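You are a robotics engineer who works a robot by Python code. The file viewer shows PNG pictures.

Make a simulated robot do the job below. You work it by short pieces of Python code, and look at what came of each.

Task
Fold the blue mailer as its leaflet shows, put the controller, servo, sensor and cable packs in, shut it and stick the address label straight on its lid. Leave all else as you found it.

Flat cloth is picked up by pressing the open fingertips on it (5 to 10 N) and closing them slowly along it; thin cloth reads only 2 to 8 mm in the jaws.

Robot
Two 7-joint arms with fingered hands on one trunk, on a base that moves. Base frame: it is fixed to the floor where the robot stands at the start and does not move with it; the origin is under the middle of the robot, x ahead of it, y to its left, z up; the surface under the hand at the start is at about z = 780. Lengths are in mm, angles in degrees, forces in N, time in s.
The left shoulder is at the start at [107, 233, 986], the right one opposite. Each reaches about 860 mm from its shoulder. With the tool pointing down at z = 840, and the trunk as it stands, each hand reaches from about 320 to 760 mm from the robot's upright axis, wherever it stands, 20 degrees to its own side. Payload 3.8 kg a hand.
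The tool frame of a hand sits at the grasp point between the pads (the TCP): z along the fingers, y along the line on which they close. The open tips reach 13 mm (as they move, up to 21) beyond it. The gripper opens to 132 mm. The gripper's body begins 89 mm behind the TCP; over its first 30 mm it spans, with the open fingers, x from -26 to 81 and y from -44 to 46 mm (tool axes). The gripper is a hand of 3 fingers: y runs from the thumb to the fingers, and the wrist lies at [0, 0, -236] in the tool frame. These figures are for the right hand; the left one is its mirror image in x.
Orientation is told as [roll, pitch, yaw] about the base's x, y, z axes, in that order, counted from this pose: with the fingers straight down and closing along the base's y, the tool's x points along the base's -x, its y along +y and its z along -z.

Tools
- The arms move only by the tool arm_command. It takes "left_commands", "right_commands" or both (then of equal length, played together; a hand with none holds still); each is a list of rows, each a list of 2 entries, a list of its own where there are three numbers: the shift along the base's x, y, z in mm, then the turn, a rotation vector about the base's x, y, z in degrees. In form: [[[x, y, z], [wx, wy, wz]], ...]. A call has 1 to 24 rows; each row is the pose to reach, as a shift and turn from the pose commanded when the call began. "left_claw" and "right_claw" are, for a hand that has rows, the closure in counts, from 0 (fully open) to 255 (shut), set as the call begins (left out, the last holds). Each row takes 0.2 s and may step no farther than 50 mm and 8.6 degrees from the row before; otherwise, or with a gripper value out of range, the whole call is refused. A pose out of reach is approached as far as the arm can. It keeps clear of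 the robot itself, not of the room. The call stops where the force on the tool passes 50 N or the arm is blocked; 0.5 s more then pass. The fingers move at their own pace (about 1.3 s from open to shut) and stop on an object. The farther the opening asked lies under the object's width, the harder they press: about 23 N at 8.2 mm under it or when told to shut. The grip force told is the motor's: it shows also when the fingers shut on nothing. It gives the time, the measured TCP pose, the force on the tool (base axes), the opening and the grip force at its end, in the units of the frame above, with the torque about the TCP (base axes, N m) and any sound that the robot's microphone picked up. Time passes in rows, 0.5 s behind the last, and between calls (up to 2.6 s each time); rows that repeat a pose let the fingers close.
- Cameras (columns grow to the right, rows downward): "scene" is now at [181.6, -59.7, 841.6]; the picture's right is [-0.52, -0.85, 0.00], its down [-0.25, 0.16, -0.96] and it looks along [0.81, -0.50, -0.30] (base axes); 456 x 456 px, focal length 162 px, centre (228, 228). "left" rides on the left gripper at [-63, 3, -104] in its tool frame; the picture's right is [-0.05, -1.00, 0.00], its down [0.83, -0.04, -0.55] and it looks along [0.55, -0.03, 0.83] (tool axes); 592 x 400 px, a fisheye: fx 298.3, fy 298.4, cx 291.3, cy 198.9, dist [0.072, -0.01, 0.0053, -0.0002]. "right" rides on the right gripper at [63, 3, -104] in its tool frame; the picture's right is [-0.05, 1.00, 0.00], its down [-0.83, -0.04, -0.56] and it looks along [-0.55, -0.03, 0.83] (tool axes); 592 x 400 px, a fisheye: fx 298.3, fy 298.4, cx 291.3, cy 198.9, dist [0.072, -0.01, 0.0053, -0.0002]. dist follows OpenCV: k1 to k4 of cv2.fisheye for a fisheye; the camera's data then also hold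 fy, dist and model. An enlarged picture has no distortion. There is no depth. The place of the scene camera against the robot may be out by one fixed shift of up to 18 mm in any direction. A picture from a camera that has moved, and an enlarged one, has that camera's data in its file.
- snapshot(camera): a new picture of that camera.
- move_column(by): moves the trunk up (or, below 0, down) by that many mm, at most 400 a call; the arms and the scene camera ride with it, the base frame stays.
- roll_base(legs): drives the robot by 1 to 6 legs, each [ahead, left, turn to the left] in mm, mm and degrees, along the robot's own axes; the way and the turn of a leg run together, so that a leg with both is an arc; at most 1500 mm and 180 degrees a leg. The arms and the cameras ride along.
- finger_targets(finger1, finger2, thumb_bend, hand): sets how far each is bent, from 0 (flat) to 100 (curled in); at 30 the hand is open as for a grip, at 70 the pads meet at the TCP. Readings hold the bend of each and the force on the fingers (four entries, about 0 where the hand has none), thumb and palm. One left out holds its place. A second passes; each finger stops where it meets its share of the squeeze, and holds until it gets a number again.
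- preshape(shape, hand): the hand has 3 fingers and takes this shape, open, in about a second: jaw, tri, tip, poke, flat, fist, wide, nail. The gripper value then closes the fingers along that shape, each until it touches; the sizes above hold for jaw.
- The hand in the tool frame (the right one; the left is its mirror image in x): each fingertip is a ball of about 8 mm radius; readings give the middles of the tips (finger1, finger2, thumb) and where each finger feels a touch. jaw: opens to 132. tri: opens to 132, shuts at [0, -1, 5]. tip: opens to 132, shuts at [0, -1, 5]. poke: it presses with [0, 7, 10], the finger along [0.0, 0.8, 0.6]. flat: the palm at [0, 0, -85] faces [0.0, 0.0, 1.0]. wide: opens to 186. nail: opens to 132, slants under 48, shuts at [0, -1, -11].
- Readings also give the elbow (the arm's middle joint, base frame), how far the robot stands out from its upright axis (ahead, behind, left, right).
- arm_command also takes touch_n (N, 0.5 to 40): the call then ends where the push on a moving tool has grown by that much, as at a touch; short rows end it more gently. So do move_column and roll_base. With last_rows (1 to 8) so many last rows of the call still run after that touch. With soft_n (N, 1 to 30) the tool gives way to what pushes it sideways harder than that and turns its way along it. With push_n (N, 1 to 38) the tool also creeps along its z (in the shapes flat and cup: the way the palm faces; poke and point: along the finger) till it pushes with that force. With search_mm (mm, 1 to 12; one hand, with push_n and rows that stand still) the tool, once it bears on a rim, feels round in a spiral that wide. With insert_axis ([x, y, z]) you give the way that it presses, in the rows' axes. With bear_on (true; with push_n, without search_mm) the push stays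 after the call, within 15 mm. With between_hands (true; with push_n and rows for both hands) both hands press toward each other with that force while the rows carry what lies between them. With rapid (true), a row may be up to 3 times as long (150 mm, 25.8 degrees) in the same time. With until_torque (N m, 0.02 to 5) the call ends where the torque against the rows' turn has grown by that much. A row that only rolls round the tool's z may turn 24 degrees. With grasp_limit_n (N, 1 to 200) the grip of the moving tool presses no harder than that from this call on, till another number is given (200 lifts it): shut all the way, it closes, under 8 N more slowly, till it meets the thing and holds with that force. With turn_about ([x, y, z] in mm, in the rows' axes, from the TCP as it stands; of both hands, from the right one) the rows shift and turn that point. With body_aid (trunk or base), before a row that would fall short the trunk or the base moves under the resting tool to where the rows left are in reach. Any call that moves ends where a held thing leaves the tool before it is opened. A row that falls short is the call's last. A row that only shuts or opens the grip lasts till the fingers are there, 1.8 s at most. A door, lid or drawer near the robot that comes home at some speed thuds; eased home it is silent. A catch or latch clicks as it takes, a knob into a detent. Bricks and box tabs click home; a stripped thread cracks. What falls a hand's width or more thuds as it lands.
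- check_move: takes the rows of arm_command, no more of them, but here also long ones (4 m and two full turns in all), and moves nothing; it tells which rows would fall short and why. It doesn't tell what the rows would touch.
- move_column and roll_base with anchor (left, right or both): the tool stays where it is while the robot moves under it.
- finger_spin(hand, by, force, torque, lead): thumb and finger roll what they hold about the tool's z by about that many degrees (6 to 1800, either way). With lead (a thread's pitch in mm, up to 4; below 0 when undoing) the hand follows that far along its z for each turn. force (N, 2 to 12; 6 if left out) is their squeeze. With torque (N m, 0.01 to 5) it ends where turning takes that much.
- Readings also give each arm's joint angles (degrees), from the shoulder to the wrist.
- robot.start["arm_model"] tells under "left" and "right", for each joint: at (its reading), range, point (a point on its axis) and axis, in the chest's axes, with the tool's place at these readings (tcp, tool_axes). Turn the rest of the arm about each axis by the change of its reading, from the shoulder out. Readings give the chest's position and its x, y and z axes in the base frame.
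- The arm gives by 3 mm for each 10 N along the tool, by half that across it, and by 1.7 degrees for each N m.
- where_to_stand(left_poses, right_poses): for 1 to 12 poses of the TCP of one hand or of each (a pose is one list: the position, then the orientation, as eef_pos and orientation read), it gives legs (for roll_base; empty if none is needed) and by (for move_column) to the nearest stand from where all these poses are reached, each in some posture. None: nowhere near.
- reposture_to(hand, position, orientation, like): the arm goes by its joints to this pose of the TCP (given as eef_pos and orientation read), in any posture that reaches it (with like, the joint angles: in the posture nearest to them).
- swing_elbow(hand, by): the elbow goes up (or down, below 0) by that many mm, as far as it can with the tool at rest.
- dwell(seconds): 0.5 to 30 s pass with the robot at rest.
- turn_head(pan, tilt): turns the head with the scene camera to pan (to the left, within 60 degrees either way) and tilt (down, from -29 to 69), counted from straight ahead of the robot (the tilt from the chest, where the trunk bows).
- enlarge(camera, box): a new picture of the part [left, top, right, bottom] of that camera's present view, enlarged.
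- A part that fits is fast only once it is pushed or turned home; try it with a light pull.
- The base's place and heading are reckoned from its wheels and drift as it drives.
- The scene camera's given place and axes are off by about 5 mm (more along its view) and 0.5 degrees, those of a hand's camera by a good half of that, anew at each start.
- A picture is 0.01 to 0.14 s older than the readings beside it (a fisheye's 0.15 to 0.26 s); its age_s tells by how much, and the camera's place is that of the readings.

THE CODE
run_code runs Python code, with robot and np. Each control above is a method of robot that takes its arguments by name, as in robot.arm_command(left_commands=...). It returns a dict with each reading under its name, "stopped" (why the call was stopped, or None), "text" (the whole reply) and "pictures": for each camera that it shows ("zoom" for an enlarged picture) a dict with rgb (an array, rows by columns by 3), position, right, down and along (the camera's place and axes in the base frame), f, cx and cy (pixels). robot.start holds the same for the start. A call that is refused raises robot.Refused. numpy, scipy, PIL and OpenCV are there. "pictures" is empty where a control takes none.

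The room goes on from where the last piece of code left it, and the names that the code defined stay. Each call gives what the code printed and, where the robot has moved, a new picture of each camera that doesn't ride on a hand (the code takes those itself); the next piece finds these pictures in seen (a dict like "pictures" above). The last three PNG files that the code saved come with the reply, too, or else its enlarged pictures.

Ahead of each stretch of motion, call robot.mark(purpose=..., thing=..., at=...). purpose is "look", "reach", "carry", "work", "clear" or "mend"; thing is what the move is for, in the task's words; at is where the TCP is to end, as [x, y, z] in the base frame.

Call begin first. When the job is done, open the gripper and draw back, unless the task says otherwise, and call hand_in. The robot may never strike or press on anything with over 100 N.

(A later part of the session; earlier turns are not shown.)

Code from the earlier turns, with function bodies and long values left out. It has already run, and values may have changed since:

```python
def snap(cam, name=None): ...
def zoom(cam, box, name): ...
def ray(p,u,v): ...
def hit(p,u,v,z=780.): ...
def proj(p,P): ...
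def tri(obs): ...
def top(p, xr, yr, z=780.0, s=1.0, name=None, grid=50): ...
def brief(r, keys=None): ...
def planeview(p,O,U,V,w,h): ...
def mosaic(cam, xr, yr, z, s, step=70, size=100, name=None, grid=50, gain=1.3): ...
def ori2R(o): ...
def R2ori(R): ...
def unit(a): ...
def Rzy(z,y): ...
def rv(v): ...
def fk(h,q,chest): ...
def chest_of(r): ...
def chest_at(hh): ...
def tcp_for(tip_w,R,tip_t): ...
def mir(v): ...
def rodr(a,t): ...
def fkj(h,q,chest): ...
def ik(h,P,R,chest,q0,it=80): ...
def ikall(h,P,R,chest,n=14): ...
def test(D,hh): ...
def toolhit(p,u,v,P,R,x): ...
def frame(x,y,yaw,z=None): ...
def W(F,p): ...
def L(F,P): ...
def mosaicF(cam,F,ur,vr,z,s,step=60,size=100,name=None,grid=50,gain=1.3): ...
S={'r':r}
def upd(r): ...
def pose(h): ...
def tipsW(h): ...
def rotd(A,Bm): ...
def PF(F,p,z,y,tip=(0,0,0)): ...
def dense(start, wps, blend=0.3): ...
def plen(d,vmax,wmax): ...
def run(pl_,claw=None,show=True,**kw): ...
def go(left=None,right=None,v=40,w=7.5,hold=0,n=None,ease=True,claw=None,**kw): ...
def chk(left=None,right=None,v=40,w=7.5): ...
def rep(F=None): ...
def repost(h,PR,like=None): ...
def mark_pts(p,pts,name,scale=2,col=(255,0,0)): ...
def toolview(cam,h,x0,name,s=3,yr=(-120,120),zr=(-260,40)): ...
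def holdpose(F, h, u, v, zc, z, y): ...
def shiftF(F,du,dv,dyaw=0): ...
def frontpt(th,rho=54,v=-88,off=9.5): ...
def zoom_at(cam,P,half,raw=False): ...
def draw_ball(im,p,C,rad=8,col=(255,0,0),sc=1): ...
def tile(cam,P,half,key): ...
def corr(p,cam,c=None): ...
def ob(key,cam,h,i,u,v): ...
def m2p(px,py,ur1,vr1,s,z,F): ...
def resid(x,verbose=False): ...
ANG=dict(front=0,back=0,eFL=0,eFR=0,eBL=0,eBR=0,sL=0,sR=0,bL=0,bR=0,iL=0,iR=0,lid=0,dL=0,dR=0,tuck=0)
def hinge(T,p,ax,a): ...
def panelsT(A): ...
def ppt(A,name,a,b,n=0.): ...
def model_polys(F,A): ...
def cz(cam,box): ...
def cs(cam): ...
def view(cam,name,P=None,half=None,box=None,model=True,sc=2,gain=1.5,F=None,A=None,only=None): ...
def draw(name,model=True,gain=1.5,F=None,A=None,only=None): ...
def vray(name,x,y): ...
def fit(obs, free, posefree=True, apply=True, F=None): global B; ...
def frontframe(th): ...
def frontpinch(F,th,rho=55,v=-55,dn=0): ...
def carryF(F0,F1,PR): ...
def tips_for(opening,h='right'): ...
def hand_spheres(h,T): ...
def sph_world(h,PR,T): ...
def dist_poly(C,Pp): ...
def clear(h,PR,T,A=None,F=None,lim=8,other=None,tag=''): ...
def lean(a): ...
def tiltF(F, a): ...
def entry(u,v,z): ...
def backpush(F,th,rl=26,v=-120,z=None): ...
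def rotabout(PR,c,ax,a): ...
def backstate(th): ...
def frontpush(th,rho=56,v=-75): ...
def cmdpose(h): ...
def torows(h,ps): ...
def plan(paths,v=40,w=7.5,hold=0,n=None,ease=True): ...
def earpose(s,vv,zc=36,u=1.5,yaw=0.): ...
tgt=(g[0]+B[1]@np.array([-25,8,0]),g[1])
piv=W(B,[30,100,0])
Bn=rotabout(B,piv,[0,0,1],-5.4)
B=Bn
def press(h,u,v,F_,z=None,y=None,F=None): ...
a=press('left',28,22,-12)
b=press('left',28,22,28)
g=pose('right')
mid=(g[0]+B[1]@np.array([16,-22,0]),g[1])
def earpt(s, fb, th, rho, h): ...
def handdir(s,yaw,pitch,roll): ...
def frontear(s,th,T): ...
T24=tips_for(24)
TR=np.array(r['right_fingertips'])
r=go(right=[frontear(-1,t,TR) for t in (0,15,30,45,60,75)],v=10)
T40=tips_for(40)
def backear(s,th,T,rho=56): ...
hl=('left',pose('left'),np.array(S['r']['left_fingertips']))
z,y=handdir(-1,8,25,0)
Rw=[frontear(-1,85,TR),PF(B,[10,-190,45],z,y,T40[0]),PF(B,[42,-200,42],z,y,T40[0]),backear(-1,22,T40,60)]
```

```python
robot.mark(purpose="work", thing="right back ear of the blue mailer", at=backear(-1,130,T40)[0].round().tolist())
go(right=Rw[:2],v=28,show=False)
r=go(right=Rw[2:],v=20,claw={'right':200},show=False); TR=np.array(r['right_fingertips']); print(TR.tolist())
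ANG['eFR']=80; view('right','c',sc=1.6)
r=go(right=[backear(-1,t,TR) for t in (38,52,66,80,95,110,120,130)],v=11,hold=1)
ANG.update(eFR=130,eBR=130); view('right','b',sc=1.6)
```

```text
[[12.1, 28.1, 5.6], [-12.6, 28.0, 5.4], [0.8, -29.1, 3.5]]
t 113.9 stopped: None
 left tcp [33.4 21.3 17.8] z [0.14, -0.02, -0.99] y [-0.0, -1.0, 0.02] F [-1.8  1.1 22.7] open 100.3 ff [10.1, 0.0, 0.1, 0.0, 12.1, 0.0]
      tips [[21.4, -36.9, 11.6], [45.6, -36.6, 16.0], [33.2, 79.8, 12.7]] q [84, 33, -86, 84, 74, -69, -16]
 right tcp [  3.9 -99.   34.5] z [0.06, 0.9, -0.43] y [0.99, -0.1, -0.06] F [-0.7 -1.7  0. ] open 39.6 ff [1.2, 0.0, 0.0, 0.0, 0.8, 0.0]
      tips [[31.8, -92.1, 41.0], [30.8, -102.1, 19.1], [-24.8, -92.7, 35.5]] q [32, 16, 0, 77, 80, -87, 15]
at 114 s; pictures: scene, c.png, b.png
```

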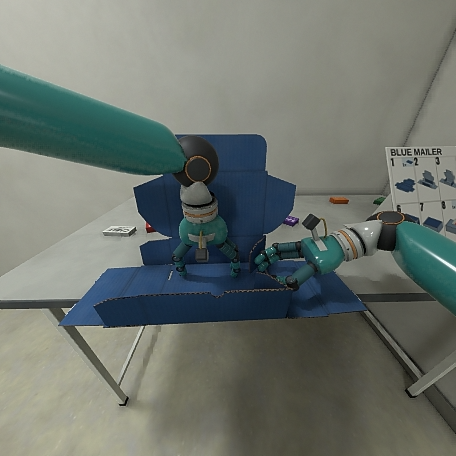

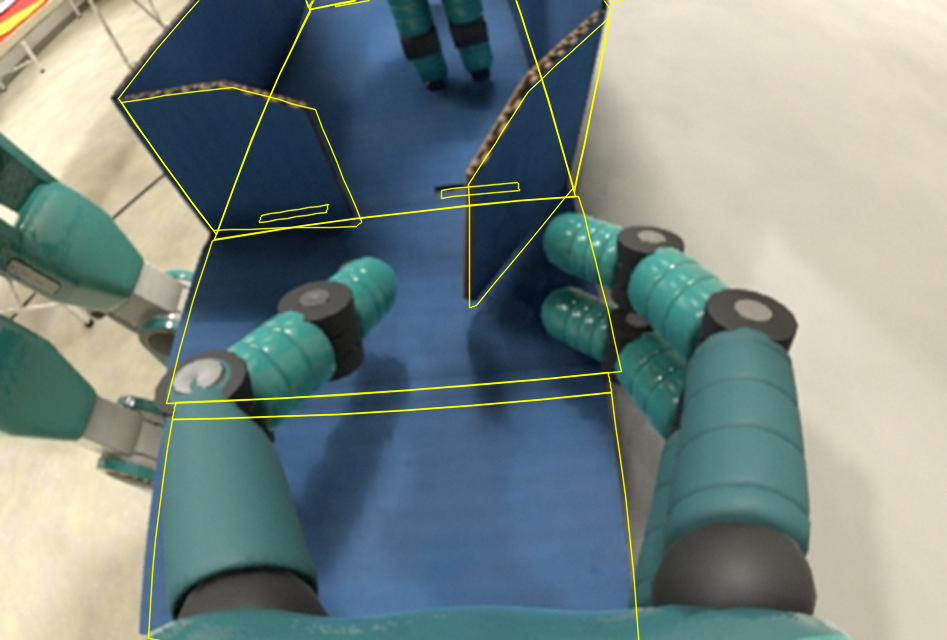

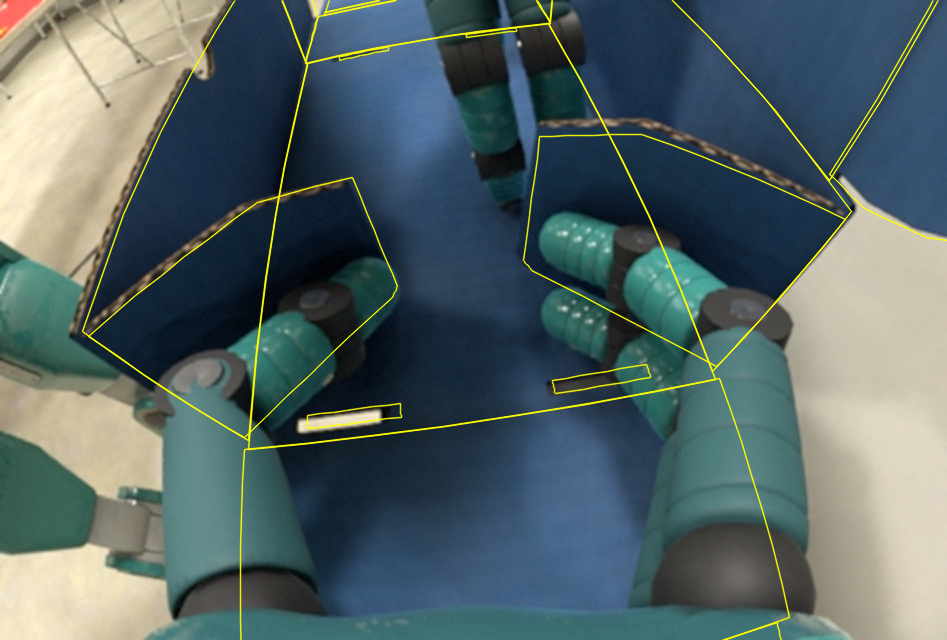

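```python
ANG.update(eFR=87,eBR=87)
def holdposeT(F,T,u,v,zc,z,y):
    T=np.array(T); R=Rzy(z,y)
    for _ in range(3):
        t=T@R.T; f=t[0] if t[0,2]<t[1,2] else t[1]; d=f-t[2]
        ax=unit(np.cross(d,[0,0,1])); R=rv(-ax*np.degrees(np.arcsin(d[2]/np.linalg.norm(d))))@R
    t=T@R.T; f=t[0] if t[0,2]<t[1,2] else t[1]; m=(f+t[2])/2
    return (W(F,np.array([u,v,zc])-m), F[1]@R)
T99=tips_for(99); T24L=tips_for(24,'left'); T40L=tips_for(40,'left')
P,R=cmdpose('right'); Pl,Rl=cmdpose('left')
Rw=[(P+B[1]@np.array([0,-55,12]),R),PF(B,[-15,-190,110],[0.05,0.65,-0.75],[0.9,0.35,0.3]),holdposeT(B,T99,5,-75,135,[0.14,0.1,-1],[0.3,1,0]),holdposeT(B,T99,24,-22,80,lean(8),[0,1,0]),holdposeT(B,T99,28,-22,22,lean(8),[0,1,0])]
f0=frontear(1,-8,T24L); 
Lw=[(Pl+B[1]@np.array([-12,5,115]),Rl),PF(B,[-35,150,150],[0.2,-0.45,-0.85],[0.6,-0.7,0.3]),(f0[0]+B[1]@np.array([0,60,55]),f0[1]),(f0[0]+B[1]@np.array([0,40,4]),f0[1]),f0]
chk(left=Lw,right=Rw)
pl_=plan({'left':Lw,'right':Rw},v=45,w=8); N=len(pl_['left']); print(N)
for i in range(0,N,2):
    Tl=tips_for(max(24,99-i*20),'left') if i>4 else tips_for(99,'left'); Tr=tips_for(40 if i<4 else 99)
    clear('left',pl_['left'][i],Tl,other=('right',pl_['right'][i],Tr),tag=i); clear('right',pl_['right'][i],Tr,tag='  ')
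```

```text
22 rows; every row is in reach
left fingertips at the last pose, as now bent (base frame): [[246.0, -28.0, 826.0], [244.0, -15.0, 806.0], [148.0, -79.0, 785.0]]
right fingertips at the last pose, as now bent (base frame): [[323.0, -208.0, 801.0], [346.0, -203.0, 805.0], [343.0, -261.0, 803.0]]
21
0 left {}
   right {'thd-eFR': -9, 'f2tip-eBR': -8, 'f1d-eBR': -8, 'thJ3-eFR': -2, 'f1tip-eBR': -1, 'thtip-eFR': -1, 'f1J3-eBR': 0, 'f2d-eBR': 2}
2 left {}
   right {}
4 left {}
   right {}
6 left {}
   right {}
8 left {}
   right {}
10 left {}
   right {}
12 left {}
   right {}
14 left {}
   right {}
16 left {}
   right {}
18 left {}
   right {}
20 left {'thtip-eFL': 8}
   right {}
at 114 s; pictures: scene
```

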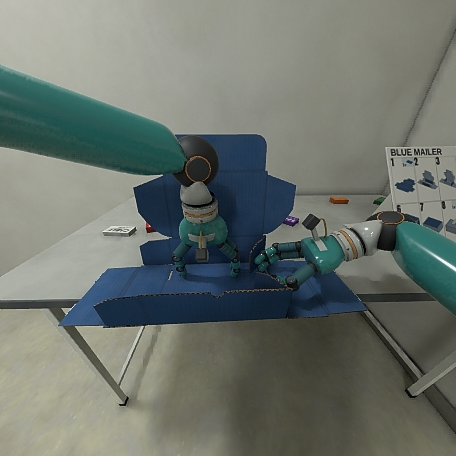

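```python
robot.mark(purpose="clear", thing="right ears of the blue mailer", at=Rw[0][0].round().tolist())
a=plan({'right':Rw[:1]},n=4)['right']
run({'right':a+[a[-1]],'left':[(Pl,Rl)]*3+[(Pl+[0,0,12],Rl),(Pl+[0,0,35],Rl)]},show=False)
view('right','c',sc=1.6)
robot.mark(purpose="reach", thing="left ears of the blue mailer", at=f0[0].round().tolist())
r=go(left=Lw[:-1],right=Rw[1:],v=45,w=8,claw={'left':209,'right':119})
print(r['left_fingertips'],r['right_fingertips'])
view('scene','a',box=[50,90,390,430]); view('left','b',sc=1.6)
```

```text
t 120.9 stopped: None
 left tcp [-78.9 225.4  29.3] z [0.45, -0.77, -0.45] y [0.89, 0.35, 0.28] F [ 0.1 -0.1  0.4] open 24.6 ff [0.0, 0.0, 0.1, 0.0, 0.1, 0.0]
      tips [[-58.8, 222.2, 43.4], [-58.0, 234.3, 22.6], [-96.2, 214.8, 21.6]] q [5, 73, -33, 110, 141, -22, -22]
 right tcp [ 33.7 -20.8  25.4] z [0.14, 0.02, -0.99] y [0.0, 1.0, 0.02] F [-0.3  0.  -0.4] open 97.3 ff [0.1, 0.0, 0.0, 0.0, 0.0, 0.1]
      tips [[22.6, 36.4, 20.1], [46.6, 37.0, 24.0], [33.7, -79.8, 19.7]] q [72, 22, -64, 78, 59, -85, -25]
[[-12.5, 20.7, 5.1], [11.5, 19.9, 5.5], [-0.1, -21.4, 4.0]] [[12.1, 57.0, 5.1], [-12.2, 57.8, 4.5], [0.4, -59.1, 4.3]]
at 121 s; pictures: scene, c.png, a.png, b.png
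```

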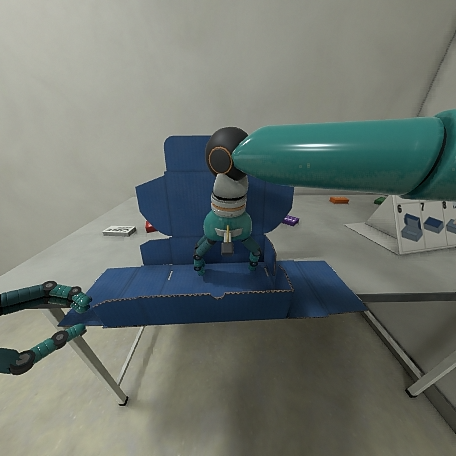

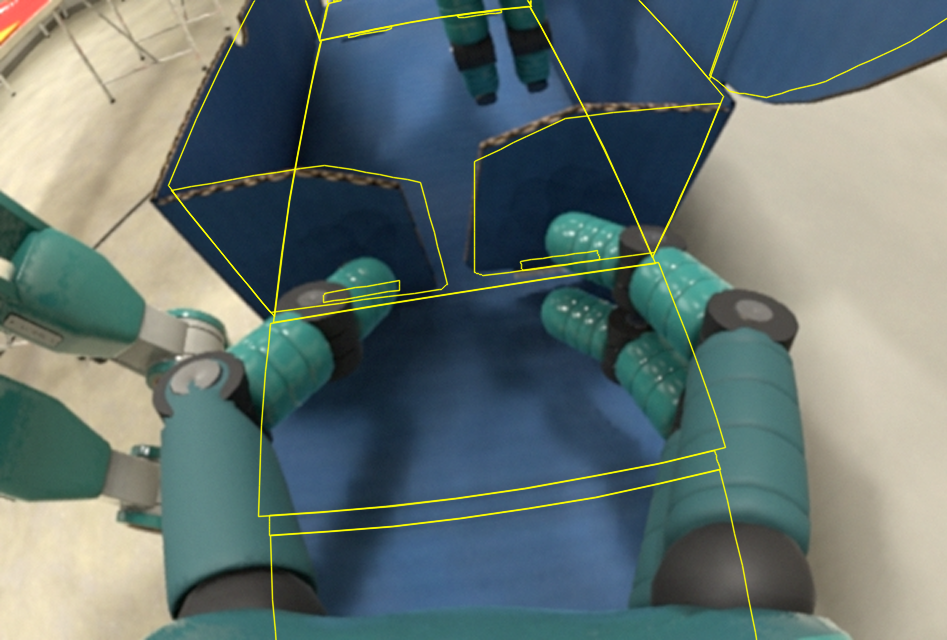

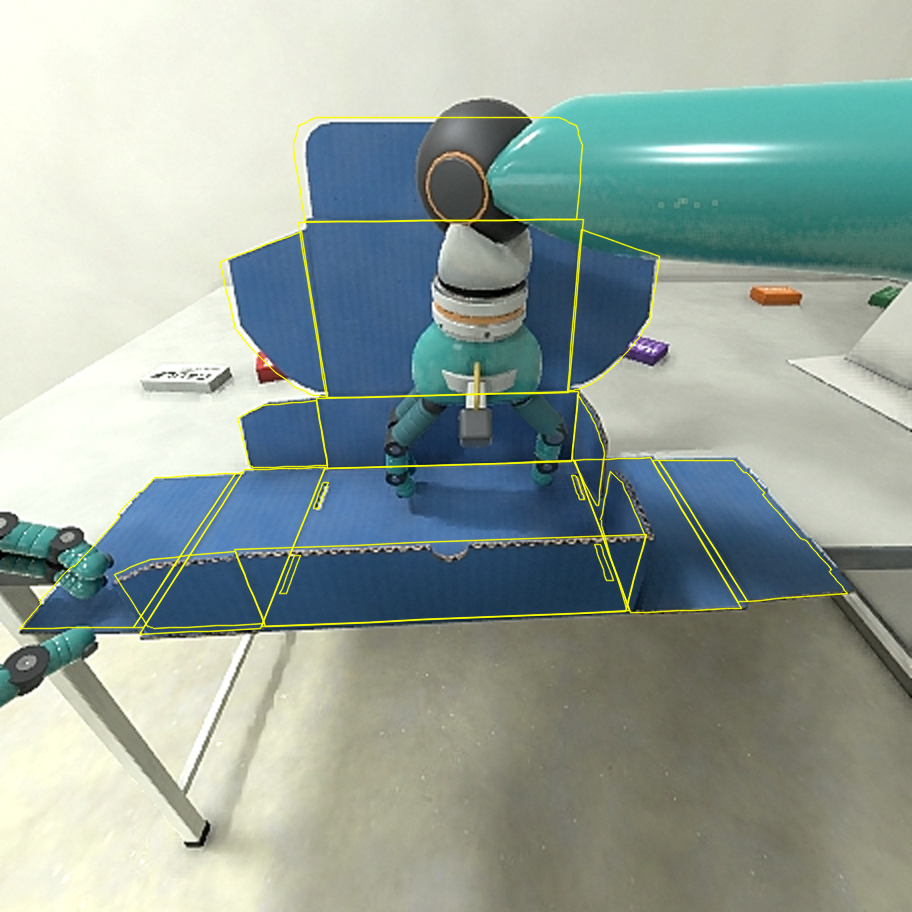

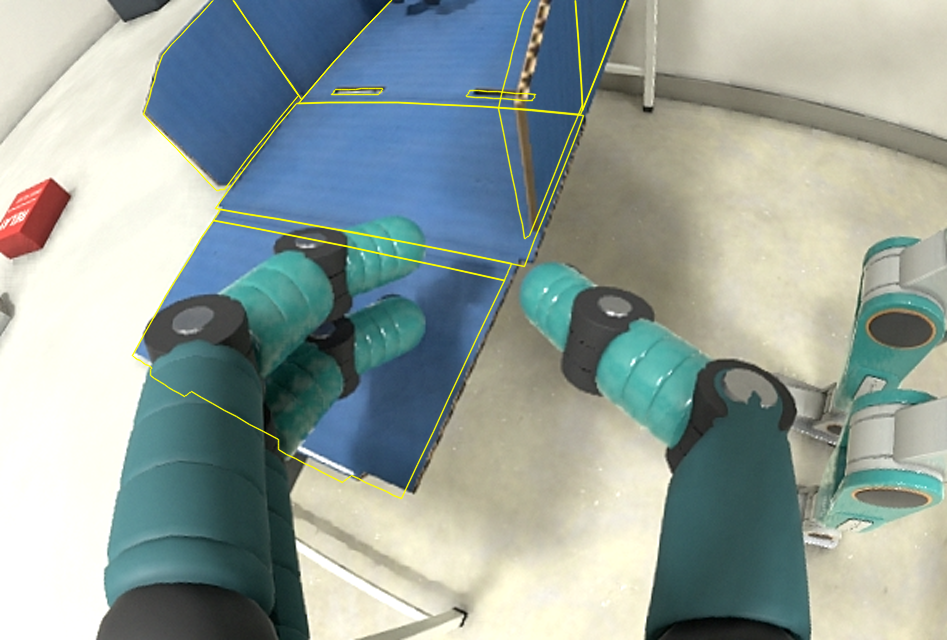

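```python
fit([('a',21,632,'iL',-71,276.5),('a',155,479,'iL',71,276.5),('a',114,580,'eFL',-134,190.5),('a',241,417,'eBL',134,190.5),('a',230,261,'dL',272,174),('a',304,219,'lid',301,109),('a',737,457,'iR',71,-276.5),('a',847,593,'iR',-71,-276.5),('a',653,537,'front',-151.5,-118),
     ('b',356,91,'base',39.5,114.3,1.5),('b',521,101,'eFL',-134,190.5),('b',144,113,'eBL',134,190.5),('b',416,491,'iL',-71,276.5),('c',154,201,'front',-151.5,-118),('c',733,103,'back',152,-118),('c',400,187,'eFR',-134,-190.5),('c',480,146,'eBR',134,-190.5)],['front','back','lid','eFR','eBR'])
TL=np.array(S['r']['left_fingertips'])
r=go(left=[frontear(1,-8,TL)],right=[press('right',28,-22,25)],n=5)
robot.mark(purpose="work", thing="left front ear of the blue mailer", at=frontear(1,122,TL)[0].round().tolist())
r=go(left=[frontear(1,t,TL) for t in (0,15,30,45,60,75,90,105,122)],v=11)
ANG['eFL']=122; view('left','b',sc=1.6)
```

```text
shift [-0.5 -2.5  0.3] {'front': np.float64(85.3), 'back': np.float64(82.7), 'lid': np.float64(-1.5), 'eFR': np.float64(84.5), 'eBR': np.float64(91.2)} res [0.8 0.4 0.7 0.8 1.3 1.8 3.1 2.3 1.6 2.2 0.4 1.3 1.5 1.3 0.9 1.5 0.3]
box in table frame [-112.2   -1.3] 1.7
t 123.0 stopped: None
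 left tcp [-80.2 186.6  26.1] z [0.44, -0.77, -0.46] y [0.89, 0.35, 0.27] F [-0.1  0.8  0.2] open 24.6 ff [0.1, 0.0, 0.0, 0.0, 0.0, 0.0]
      tips [[-60.1, 183.3, 40.0], [-59.4, 195.4, 19.3], [-97.6, 175.8, 18.5]] q [13, 72, -43, 114, 136, -12, -15]
 right tcp [ 33.7 -19.   17.2] z [0.14, 0.02, -0.99] y [0.0, 1.0, 0.02] F [-0.3 -1.7 19. ] open 99.2 ff [8.6, 0.2, 0.1, 0.0, 10.7, 0.0]
      tips [[22.4, 38.4, 12.6], [46.6, 38.8, 15.7], [33.7, -78.0, 11.6]] q [72, 22, -64, 77, 58, -84, -26]
t 127.0 stopped: None
 left tcp [ -4.3 101.5  30. ] z [0.27, -0.85, -0.45] y [0.95, 0.16, 0.28] F [ 0.8  0.8 -0.5] open 22.9 ff [0.0, 0.0, 0.0, 0.0, 0.9, 0.0]
      tips [[14.7, 94.2, 44.1], [18.0, 105.7, 23.3], [-22.9, 94.0, 22.5]] q [40, 61, -60, 97, 136, -23, -12]
 right tcp [ 33.7 -19.3  17.5] z [0.14, 0.02, -0.99] y [0.0, 1.0, 0.02] F [ 0.4 -2.6 17.5] open 99.5 ff [8.0, 0.0, 0.0, 0.0, 9.9, 0.0]
      tips [[22.4, 38.1, 12.7], [46.6, 38.5, 15.8], [33.7, -78.3, 12.1]] q [72, 22, -65, 77, 58, -84, -26]
at 127 s; pictures: scene, b.png
```

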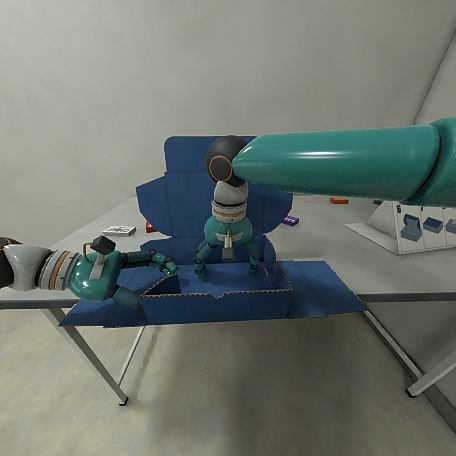

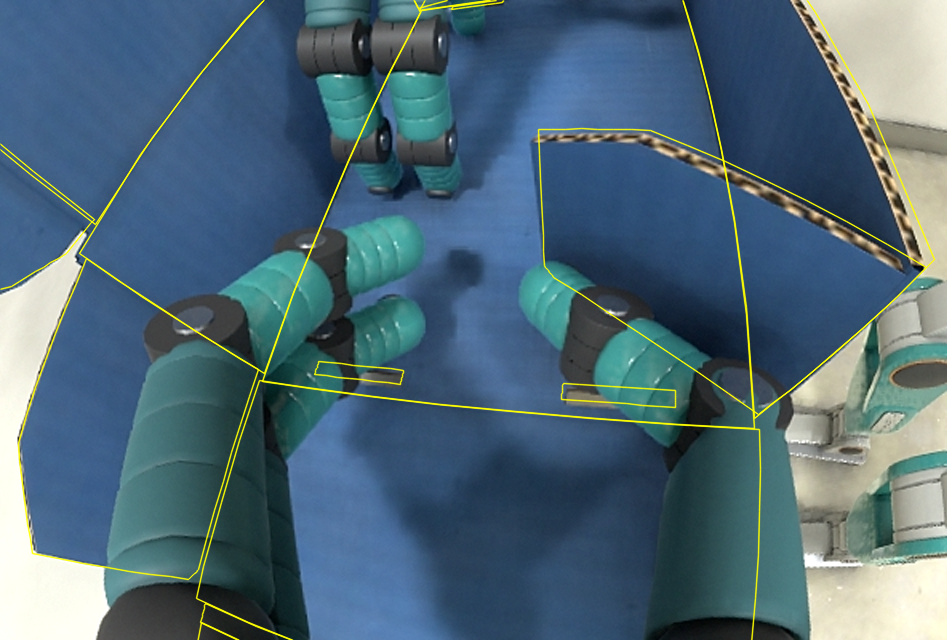

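```python
def backear(s,th,T,rho=56):
    z,y=handdir(s,np.interp(th,[-10,40,132],[8,0,4]),25,-4)
    return PF(B,earpt(s,1,th,rho,38),z,y,T[0])
z,y=handdir(1,12,25,0)
Lw=[frontear(1,85,TL),PF(B,[20,185,48],z,y,T40L[0]),PF(B,[62,214,46],z,y,T40L[0]),PF(B,[98,208,43],z,y,T40L[0]),backear(1,-10,T40L,58)]
hr=('right',pose('right'),np.array(S['r']['right_fingertips']))
for PR in plan({'left':Lw},v=20)['left'][3:]: clear('left',PR,T40L,{'eFL':80},other=hr)
for th in (0,25,60,90,130): clear('left',backear(1,th,T40L),T40L,{'eBL':th,'eFL':max(80,th)},other=hr,tag=th)
chk(left=Lw+[backear(1,t,T40L) for t in (30,60,90,130)])
```

```text
left {'thtip-eFL': 6}
 left {}
 left {}
 left {}
 left {}
 left {}
 left {}
 left {}
 left {}
 left {}
0 left {'f2tip-eBL': 0, 'f1tip-eBL': 0, 'f1d-eBL': 4, 'f2d-eBL': 4, 'f1J3-eBL': 7, 'f2tip-sL': 7}
25 left {'f1tip-eBL': 0, 'f2tip-eBL': 5, 'f2tip-sL': 7}
60 left {'f1tip-eBL': 0}
90 left {'f1tip-eBL': 0, 'thtip-eFL': 2}
130 left {'f1tip-eBL': 0, 'thtip-eFL': 4, 'f1d-eBL': 5, 'thd-eFL': 7, 'f2tip-eBL': 7, 'f1J3-eBL': 8, 'HAND f1tip-f2J3': 33}
14 rows; every row is in reach
left fingertips at the last pose, as now bent (base frame): [[312.0, -130.0, 825.0], [308.0, -120.0, 803.0], [271.0, -135.0, 817.0]]
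at 127 s; pictures: scene
```

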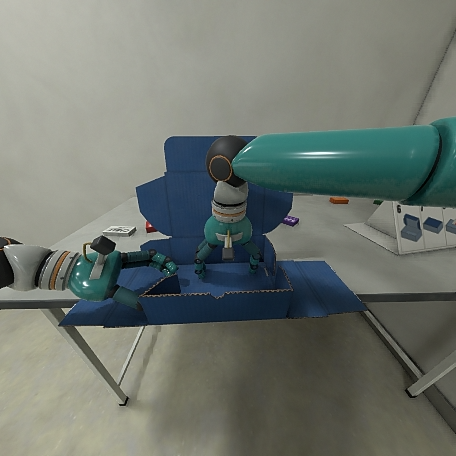

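```python
robot.mark(purpose="work", thing="left back ear of the blue mailer", at=backear(1,128,T40L)[0].round().tolist())
go(left=Lw[:2],v=30,show=False)
r=go(left=Lw[2:],v=25,claw={'left':178},show=False); TL=np.array(r['left_fingertips']); print(TL.tolist())
r=go(left=[backear(1,t,TL) for t in (5,20,35,50,65,80,95,110,120,127)],v=12,hold=1)
ANG.update(eFL=127,eBL=127); view('left','c',sc=1.6)
P,R=pose('left'); r=go(left=[(P+B[1]@np.array([-5,70,18]),R)],v=25)
ANG.update(eFL=86,eBL=86); view('left','b',sc=1.6); view('scene','a',box=[50,90,390,430])
```

```text
[[-11.6, 27.6, 5.2], [11.7, 28.3, 4.9], [0.1, -28.8, 3.3]]
t 134.0 stopped: None
 left tcp [ 2.7 98.1 38. ] z [0.06, -0.91, -0.42] y [0.99, 0.09, -0.06] F [-0.5  1.5  1.2] open 38.7 ff [1.1, 0.0, 0.0, 0.1, 0.6, 0.0]
      tips [[31.0, 91.1, 44.7], [30.0, 101.0, 23.7], [-25.8, 92.6, 38.2]] q [41, 53, -50, 83, 132, -48, 4]
 right tcp [ 33.7 -19.2  17.4] z [0.14, 0.02, -0.99] y [0.0, 1.0, 0.02] F [-0.2 -0.5 17.5] open 99.2 ff [7.7, 0.0, 0.0, 0.0, 9.7, 0.1]
      tips [[22.4, 38.2, 12.6], [46.6, 38.6, 15.7], [33.7, -78.2, 12.0]] q [72, 22, -65, 77, 58, -84, -26]
t 135.2 stopped: None
 left tcp [ -3.4 169.2  55.1] z [0.06, -0.91, -0.42] y [0.99, 0.09, -0.06] F [0.1 0.4 0. ] open 39.4 ff [0.0, 0.0, 0.0, 0.1, 0.1, 0.0]
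      tips [[25.5, 161.8, 62.3], [22.1, 171.4, 39.7], [-31.9, 163.2, 55.5]] q [37, 60, -45, 83, 138, -56, -1]
 right tcp [ 33.6 -19.1  17.4] z [0.14, 0.02, -0.99] y [0.0, 1.0, 0.02] F [ 0.  -0.4 17.1] open 99.2 ff [7.9, 0.1, 0.1, 0.0, 9.6, 0.1]
      tips [[22.4, 38.4, 12.6], [46.6, 38.7, 15.7], [33.6, -78.1, 12.0]] q [72, 22, -65, 77, 58, -84, -26]
at 135 s; pictures: scene, c.png, b.png, a.png
```

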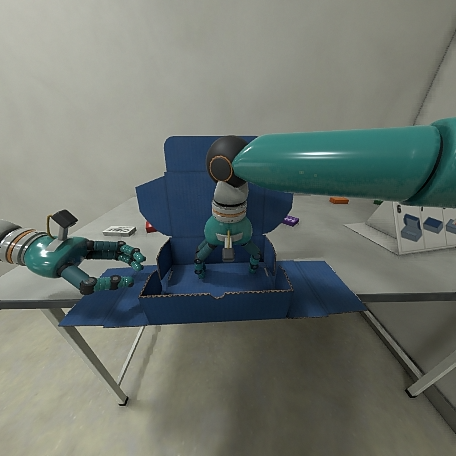

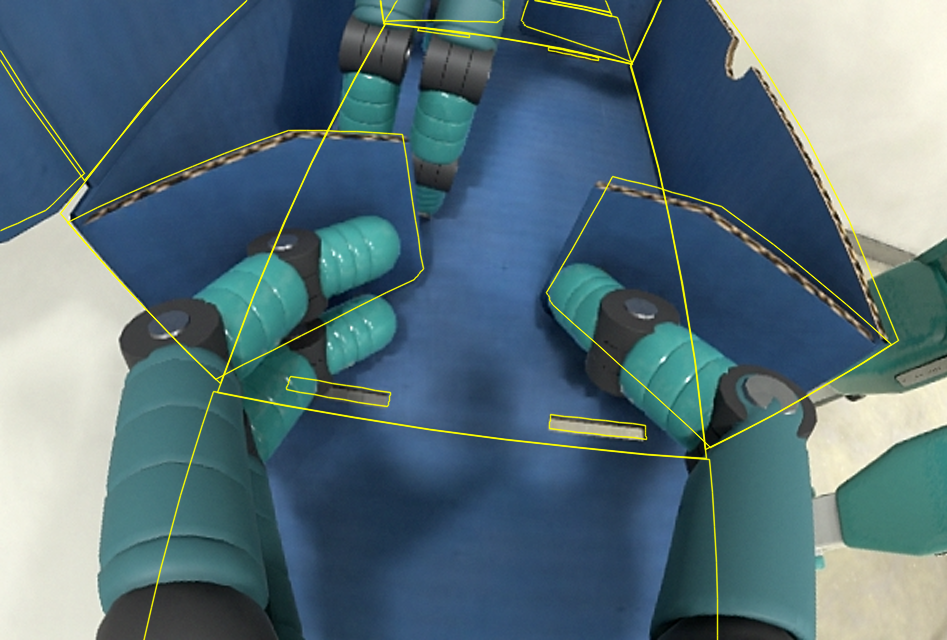

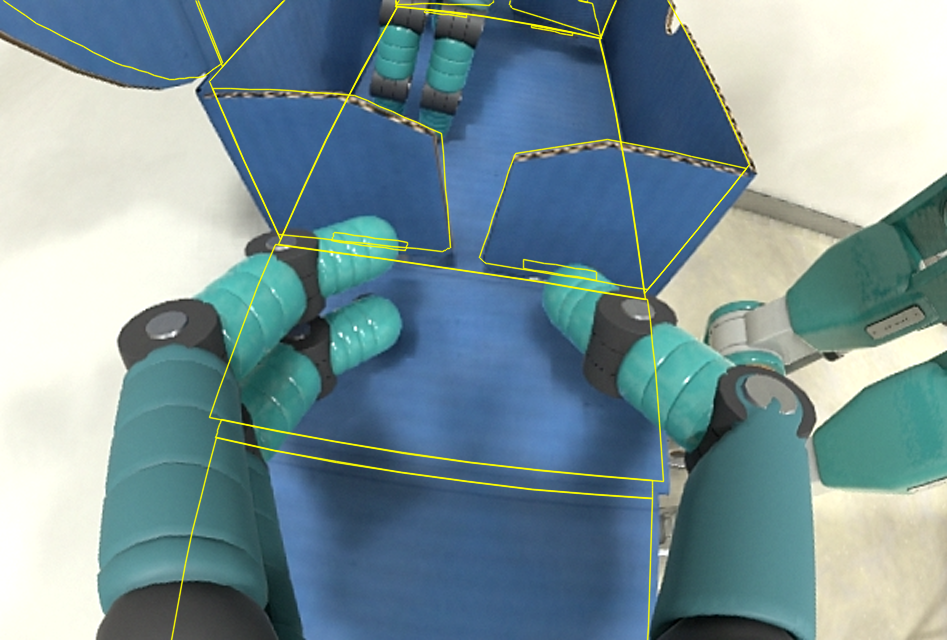

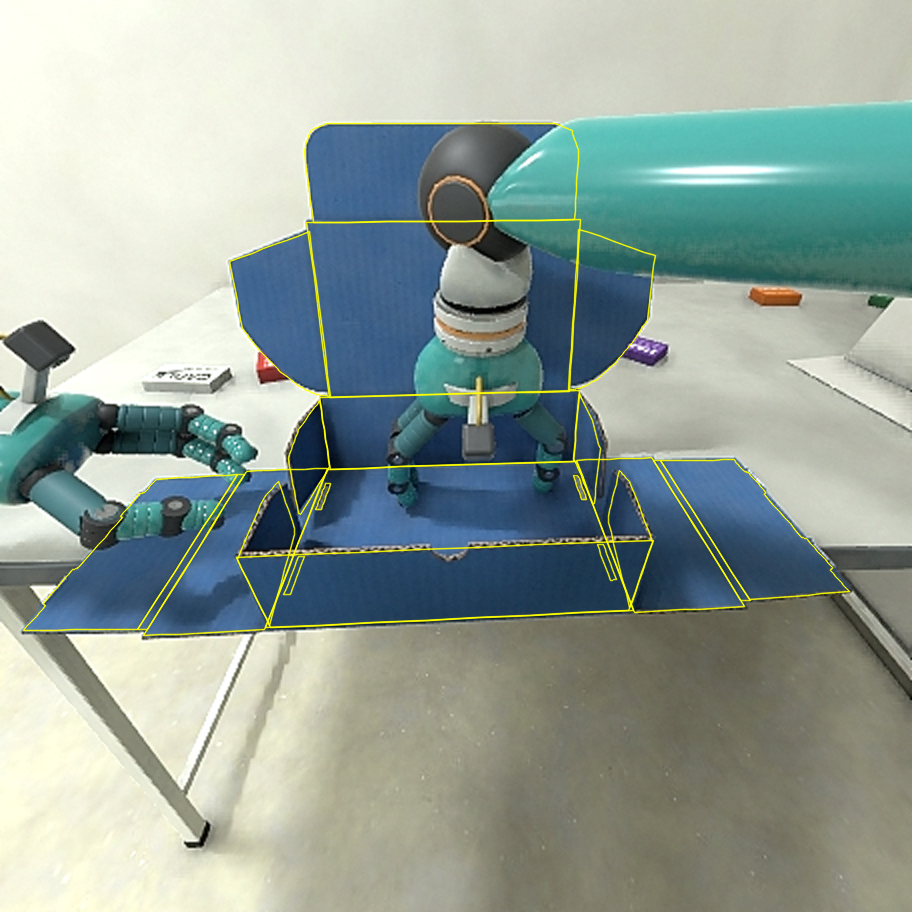

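```python
ANG.update(back=81.5,front=85)
def sideA(s,a,phi):
    n='L' if s>0 else 'R'; return {'s'+n:a,'b'+n:phi/2,'i'+n:phi/2}
def sidedir(s,yaw,p):
    ya,pi_=np.radians([yaw,p]); hz=np.array([np.sin(ya),-s*np.cos(ya),0]); up=np.array([0,0,1.])
    return hz*np.cos(pi_)-up*np.sin(pi_), hz*np.sin(pi_)+up*np.cos(pi_)
def side1(s,a,T,u0=-50):
    phi=np.interp(a,[0,25,90],[0,18,20]); A=dict(ANG); A.update(sideA(s,a,phi))
    u=np.interp(a,[0,45,85],[u0,u0,-8]); p=ppt(A,'iL' if s>0 else 'iR',u,s*(203.5+np.interp(a,[0,60,90],[54,52,46])),-9.5)
    z,y=sidedir(s,np.interp(a,[0,40,85],[25,22,0]),np.interp(a,[0,90],[25,22]))
    return PF(B,p,z,y,(T[0]+T[1])/2),A
def side2(s,p,T,zt=58,vt=132,u=-8):
    z,y=sidedir(s,0,p); return PF(B,[u,s*vt,zt],z,y,T[2])
def phi_touch(s,PR,T,a=90):
    c=L(B,PR[0]+PR[1]@((T[0]+T[1])/2))
    for phi in np.arange(0,185,1.):
        A=dict(ANG); A.update(sideA(s,a,phi)); R_,t=panelsT(A)['iL' if s>0 else 'iR']; q=R_.T@(c-t)
        if q[2]<=1.5-9.5: return phi,abs(q[1])-203.5
    return 185,0
T56L=tips_for(56,'left'); T66=tips_for(66)
hr2=holdposeT(B,T66,26,-42,11,lean(8),[0,1,0])
for a in (0,15,30,45,60,75,90):
    PR,A=side1(1,a,T56L); clear('left',PR,T56L,A,other=('right',hr2,T66),tag=a)
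for p in (25,40,60,80,95,100):
    PR=side2(1,p,T56L); ph,d=phi_touch(1,PR,T56L); clear('left',PR,T56L,sideA(1,90,ph),other=('right',hr2,T66),tag=(p,ph,round(d))); clear('right',hr2,T66,sideA(1,90,ph),tag='      ')
z,y=sidedir(1,25,25); ft=(T56L[0]+T56L[1])/2
Lw=[PF(B,[-40,290,90],*sidedir(1,15,25),ft),PF(B,[-68,312,10],z,y,ft),PF(B,[-68,305,-28],z,y,ft),PF(B,[-52,258,-30],z,y,ft)]
for PR in plan({'left':Lw},v=40)['left']: clear('left',PR,T56L)
chk(left=Lw+[side1(1,a,T56L)[0] for a in (15,45,70,90)]+[side2(1,p,T56L) for p in (40,70,100)])
```

```text
0 left {'f1d-iL': -9, 'f2d-iL': -9, 'f1J3-iL': -3, 'f2J3-iL': -3, 'f1tip-iL': 0, 'f2tip-iL': 0, 'f1m-iL': 8}
15 left {'f1J3-iL': -9, 'f2J3-iL': -8, 'f1d-iL': -7, 'f2d-iL': -3, 'f1tip-iL': -2, 'f1m-iL': 2, 'f2tip-iL': 2, 'f2m-iL': 6}
30 left {'f1J3-iL': -6, 'f1d-iL': -4, 'f1tip-iL': -3, 'f2J3-iL': 2, 'f2d-iL': 3, 'f2tip-iL': 3, 'f1m-iL': 5}
45 left {'f1tip-iL': -4, 'f1d-iL': -1, 'f1J3-iL': 1, 'f2tip-iL': 4, 'f2d-iL': 6, 'f2J3-iL': 8}
60 left {'f1tip-iL': -2, 'f2tip-iL': 2, 'f1d-iL': 4}
75 left {'f1tip-iL': -1, 'f2tip-iL': 1, 'f1d-iL': 8}
90 left {'f2tip-iL': 0, 'f1tip-iL': 0}
(25, np.float64(37.0), 43) left {'thtip-eFL': 0, 'f2tip-iL': 0, 'f1tip-iL': 0, 'thtip-sL': 2}
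       right {'f1tip-base': 0, 'thtip-base': 0, 'f1tip-table': 3, 'thtip-table': 3, 'f2tip-base': 3, 'thJ2-eBR': 5}
(40, np.float64(60.0), 44) left {'thtip-eFL': 0, 'f1tip-iL': 0, 'f2tip-iL': 0, 'thtip-sL': 2}
       right {'f1tip-base': 0, 'thtip-base': 0, 'f1tip-table': 3, 'thtip-table': 3, 'f2tip-base': 3, 'thJ2-eBR': 5}
(60, np.float64(88.0), 48) left {'thtip-eFL': 0, 'f1tip-iL': 1, 'f2tip-iL': 1, 'thtip-sL': 2}
       right {'f1tip-base': 0, 'thtip-base': 0, 'f1tip-table': 3, 'thtip-table': 3, 'f2tip-base': 3, 'thJ2-eBR': 5}
(80, np.float64(111.0), 56) left {'thtip-eFL': 0, 'f1tip-iL': 0, 'f2tip-iL': 0, 'thtip-sL': 2, 'thd-eFL': 6, 'HAND f2tip-f1J2': 29}
       right {'f1tip-base': 0, 'thtip-base': 0, 'f1tip-table': 3, 'thtip-table': 3, 'f2tip-base': 3, 'thJ2-eBR': 5}
(95, np.float64(127.0), 62) left {'thtip-eFL': 0, 'f1tip-iL': 1, 'f2tip-iL': 1, 'thtip-sL': 2, 'thd-eFL': 4, 'thd-sL': 5, 'thd-bL': 7, 'thJ3-sL': 8, 'thJ3-bL': 8}
       right {'f1tip-base': 0, 'thtip-base': 0, 'f1tip-table': 3, 'thtip-table': 3, 'f2tip-base': 3, 'thJ2-eBR': 5}
(100, np.float64(132.0), 64) left {'thtip-eFL': 0, 'f2tip-iL': 1, 'f1tip-iL': 1, 'thtip-sL': 2, 'thd-eFL': 3, 'thd-sL': 4, 'thJ3-bL': 6, 'thJ3-sL': 6, 'thd-bL': 6}
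       right {'f1tip-base': 0, 'thtip-base': 0, 'f1tip-table': 3, 'thtip-table': 3, 'f2tip-base': 3, 'thJ2-eBR': 5}
 left {}
 left {}
 left {}
 left {}
 left {}
 left {}
 left {}
 left {}
 left {}
 left {}
 left {}
 left {}
 left {}
 left {}
 left {}
 left {}
 left {'f1J3-iL': 5}
 left {'f1m-iL': -5, 'f2m-iL': -2, 'f1J2-iL': 2, 'f1J3-iL': 3, 'f2J3-iL': 3, 'f2J2-iL': 7}
35 rows; every row is in reach
left fingertips at the last pose, as now bent (base frame): [[272.0, -156.0, 826.0], [296.0, -151.0, 827.0], [275.0, -100.0, 837.0]]
at 135 s; pictures: scene
```

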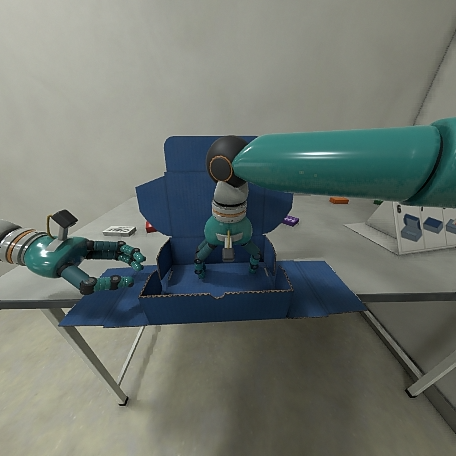

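```python
Pr_,Rr_=cmdpose('right'); Pl,Rl=cmdpose('left')
robot.mark(purpose="reach", thing="left side wall of the blue mailer", at=Lw[-1][0].round().tolist())
z0,y0=handdir(1,8,25,25)
go(left=[(Pl+B[1]@np.array([-6,50,22]),rv(Rl[:,2]*0)@Rl)],right=[(Pr_+[0,0,20],Rr_)],n=3,show=False)
pl_=plan({'left':Lw[:3]},v=42,w=8); N=len(pl_['left'])
a=plan({'right':[holdposeT(B,T66,26,-41,22,lean(8),[0,1,0])]},n=6)['right']; b=holdposeT(B,T66,26,-41,11-0.37*30,lean(8),[0,1,0])
d=dense(a[-1],[b]); pl_['right']=a+[a[-1]]*(N-6-5)+[d[int((len(d)-1)*k/5)] for k in range(1,6)]
r=run(pl_,claw={'left':147,'right':165}); TL=np.array(r['left_fingertips']); print(TL.tolist())
view('left','b',sc=1.6); view('scene','a',box=[0,120,336,456])
```

```text
t 140.7 stopped: None
 left tcp [-78.9 324.9 -63.2] z [0.38, -0.82, -0.42] y [0.18, -0.38, 0.91] F [-1.2  0.   0. ] open 55.7 ff [0.1, 0.1, 0.0, 0.1, 0.0, 0.1]
      tips [[-81.8, 302.0, -32.6], [-59.2, 312.2, -32.7], [-83.3, 335.9, -98.7]] q [3, 52, -15, 74, 132, -58, -108]
 right tcp [ 31.5 -40.3  18.1] z [0.14, 0.02, -0.99] y [-0.0, 1.0, 0.02] F [ 0.3 -1.4 26.8] open 65.3 ff [12.5, 0.0, 0.0, 0.0, 14.6, 0.1]
      tips [[20.1, 0.3, 12.8], [44.4, 0.5, 15.1], [32.0, -82.7, 12.3]] q [70, 25, -64, 80, 58, -84, -27]
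[[-12.3, 36.0, 4.8], [12.5, 36.0, 5.2], [0.7, -37.2, 4.2]]
at 141 s; pictures: scene, b.png, a.png
```

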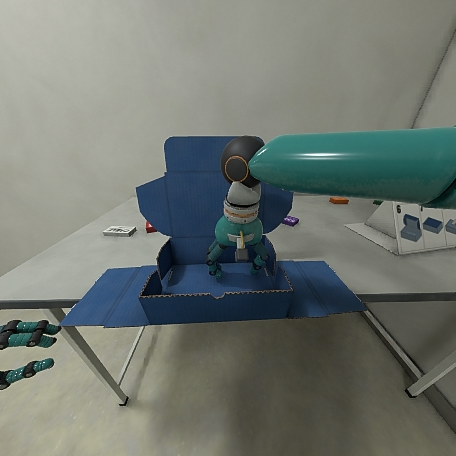

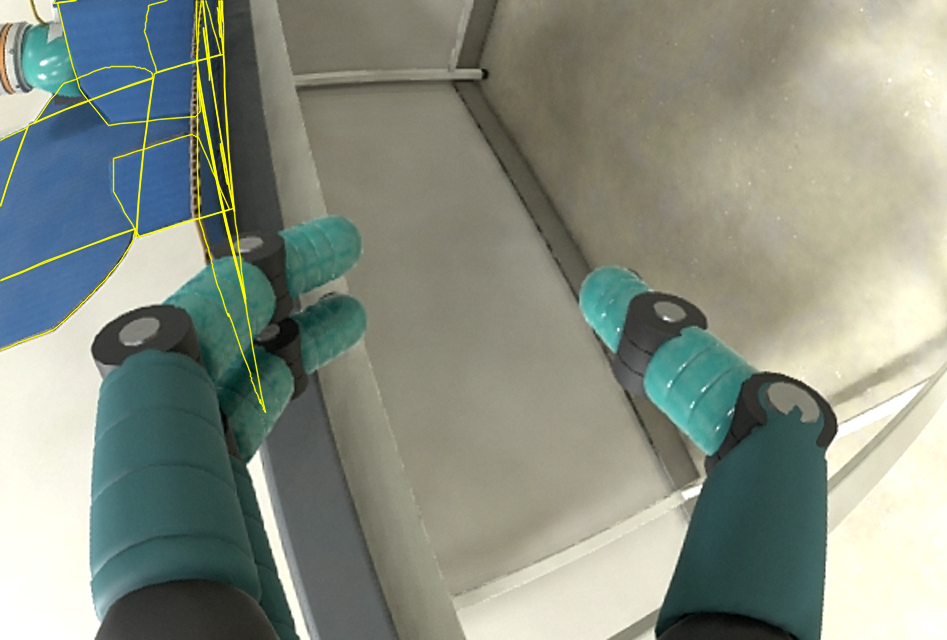

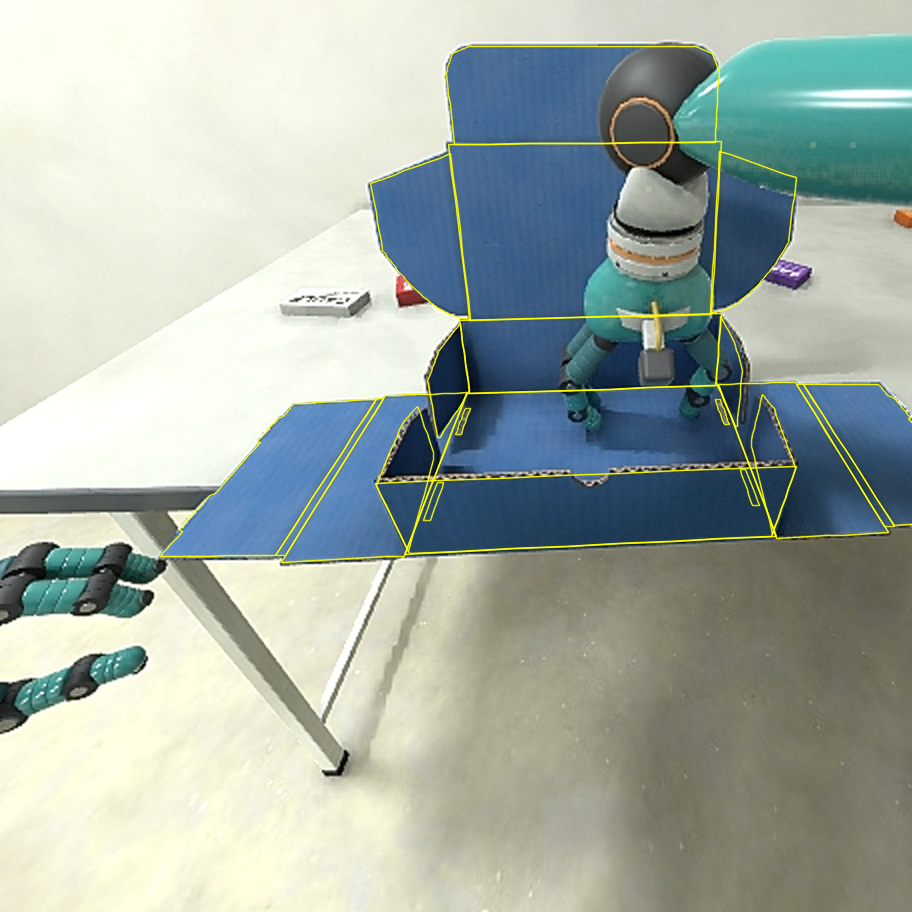

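```python
robot.mark(purpose="work", thing="left side wall of the blue mailer", at=side1(1,90,TL)[0][0].round().tolist())
r=go(left=[Lw[3]]+[side1(1,a,TL)[0] for a in (5,15,30,45,60,70,80,88)],v=18)
ANG.update(sideA(1,88,20)); view('left','b',sc=1.6); view('scene','a',box=[50,110,330,390])
```

```text
t 145.0 stopped: None
 left tcp [ -7.8 136.1 102.4] z [0.01, -0.93, -0.37] y [0.0, -0.37, 0.93] F [0.1 0.5 1.3] open 56.6 ff [0.0, 0.9, 0.1, 0.0, 0.0, 0.0]
      tips [[-19.7, 117.9, 133.9], [4.8, 117.9, 133.9], [-7.1, 146.1, 66.3]] q [33, 53, -30, 88, 125, -63, -82]
 right tcp [ 31.7 -39.9  18.1] z [0.14, 0.02, -0.99] y [-0.0, 1.0, 0.02] F [-1.1 -2.3 24.2] open 64.8 ff [10.8, 0.0, 0.0, 0.1, 13.3, 0.0]
      tips [[21.0, 1.4, 12.1], [44.6, 1.0, 15.0], [32.0, -81.6, 13.9]] q [70, 25, -64, 81, 58, -84, -27]
at 145 s; pictures: scene, b.png, a.png
```

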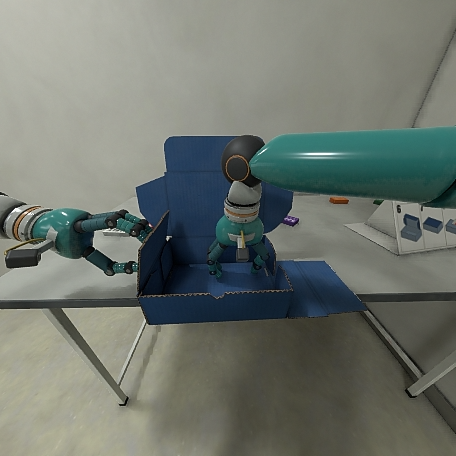

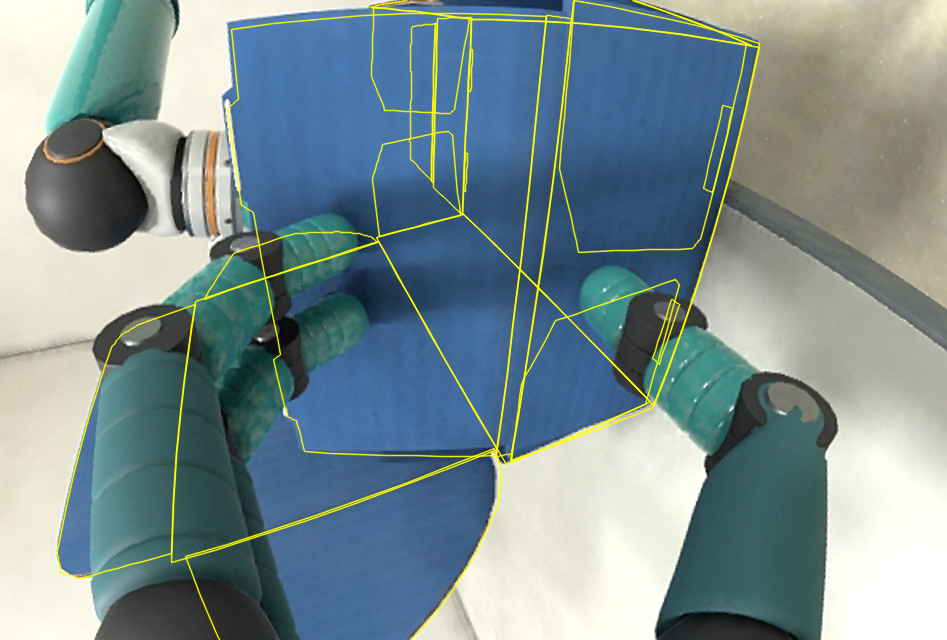

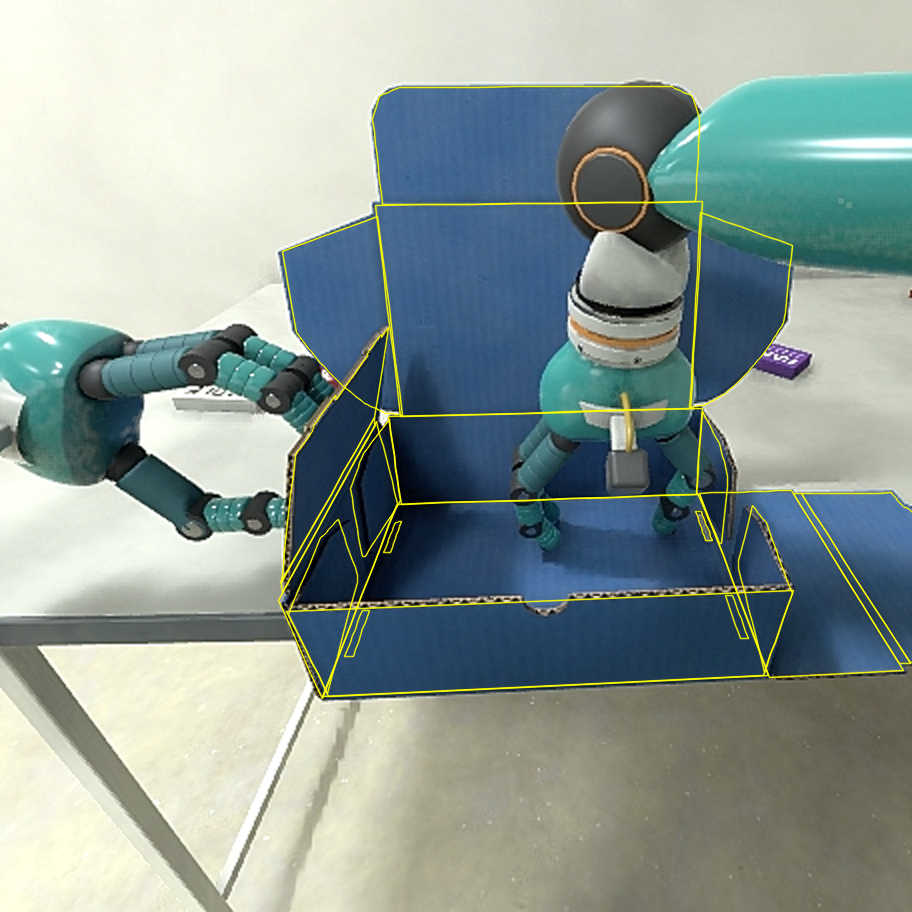

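```python
r=go(left=[side2(1,p,TL,vt=134) for p in (25,40,55,70)],v=14,w=5)
ANG.update(sideA(1,89,98)); view('left','c',sc=1.6); view('scene','a',box=[110,170,290,350])
```

```text
t 147.9 stopped: None
 left tcp [-8.1 99.3 75.8] z [0.0, -0.34, -0.94] y [0.01, -0.94, 0.34] F [-0.4  0.9  3. ] open 56.3 ff [0.0, 3.4, 0.0, 0.0, 0.1, 0.0]
      tips [[-19.9, 63.8, 83.2], [4.6, 63.8, 83.2], [-7.6, 132.8, 59.1]] q [64, 54, -58, 101, 84, -72, -31]
 right tcp [ 31.8 -40.2  18. ] z [0.14, 0.03, -0.99] y [-0.0, 1.0, 0.03] F [-1.1 -3.5 24.2] open 64.7 ff [13.8, 0.0, 0.0, 0.1, 9.5, 0.1]
      tips [[21.0, 1.2, 12.3], [44.6, 0.7, 15.2], [32.1, -81.9, 13.5]] q [70, 25, -64, 80, 58, -84, -27]
at 148 s; pictures: scene, c.png, a.png
```

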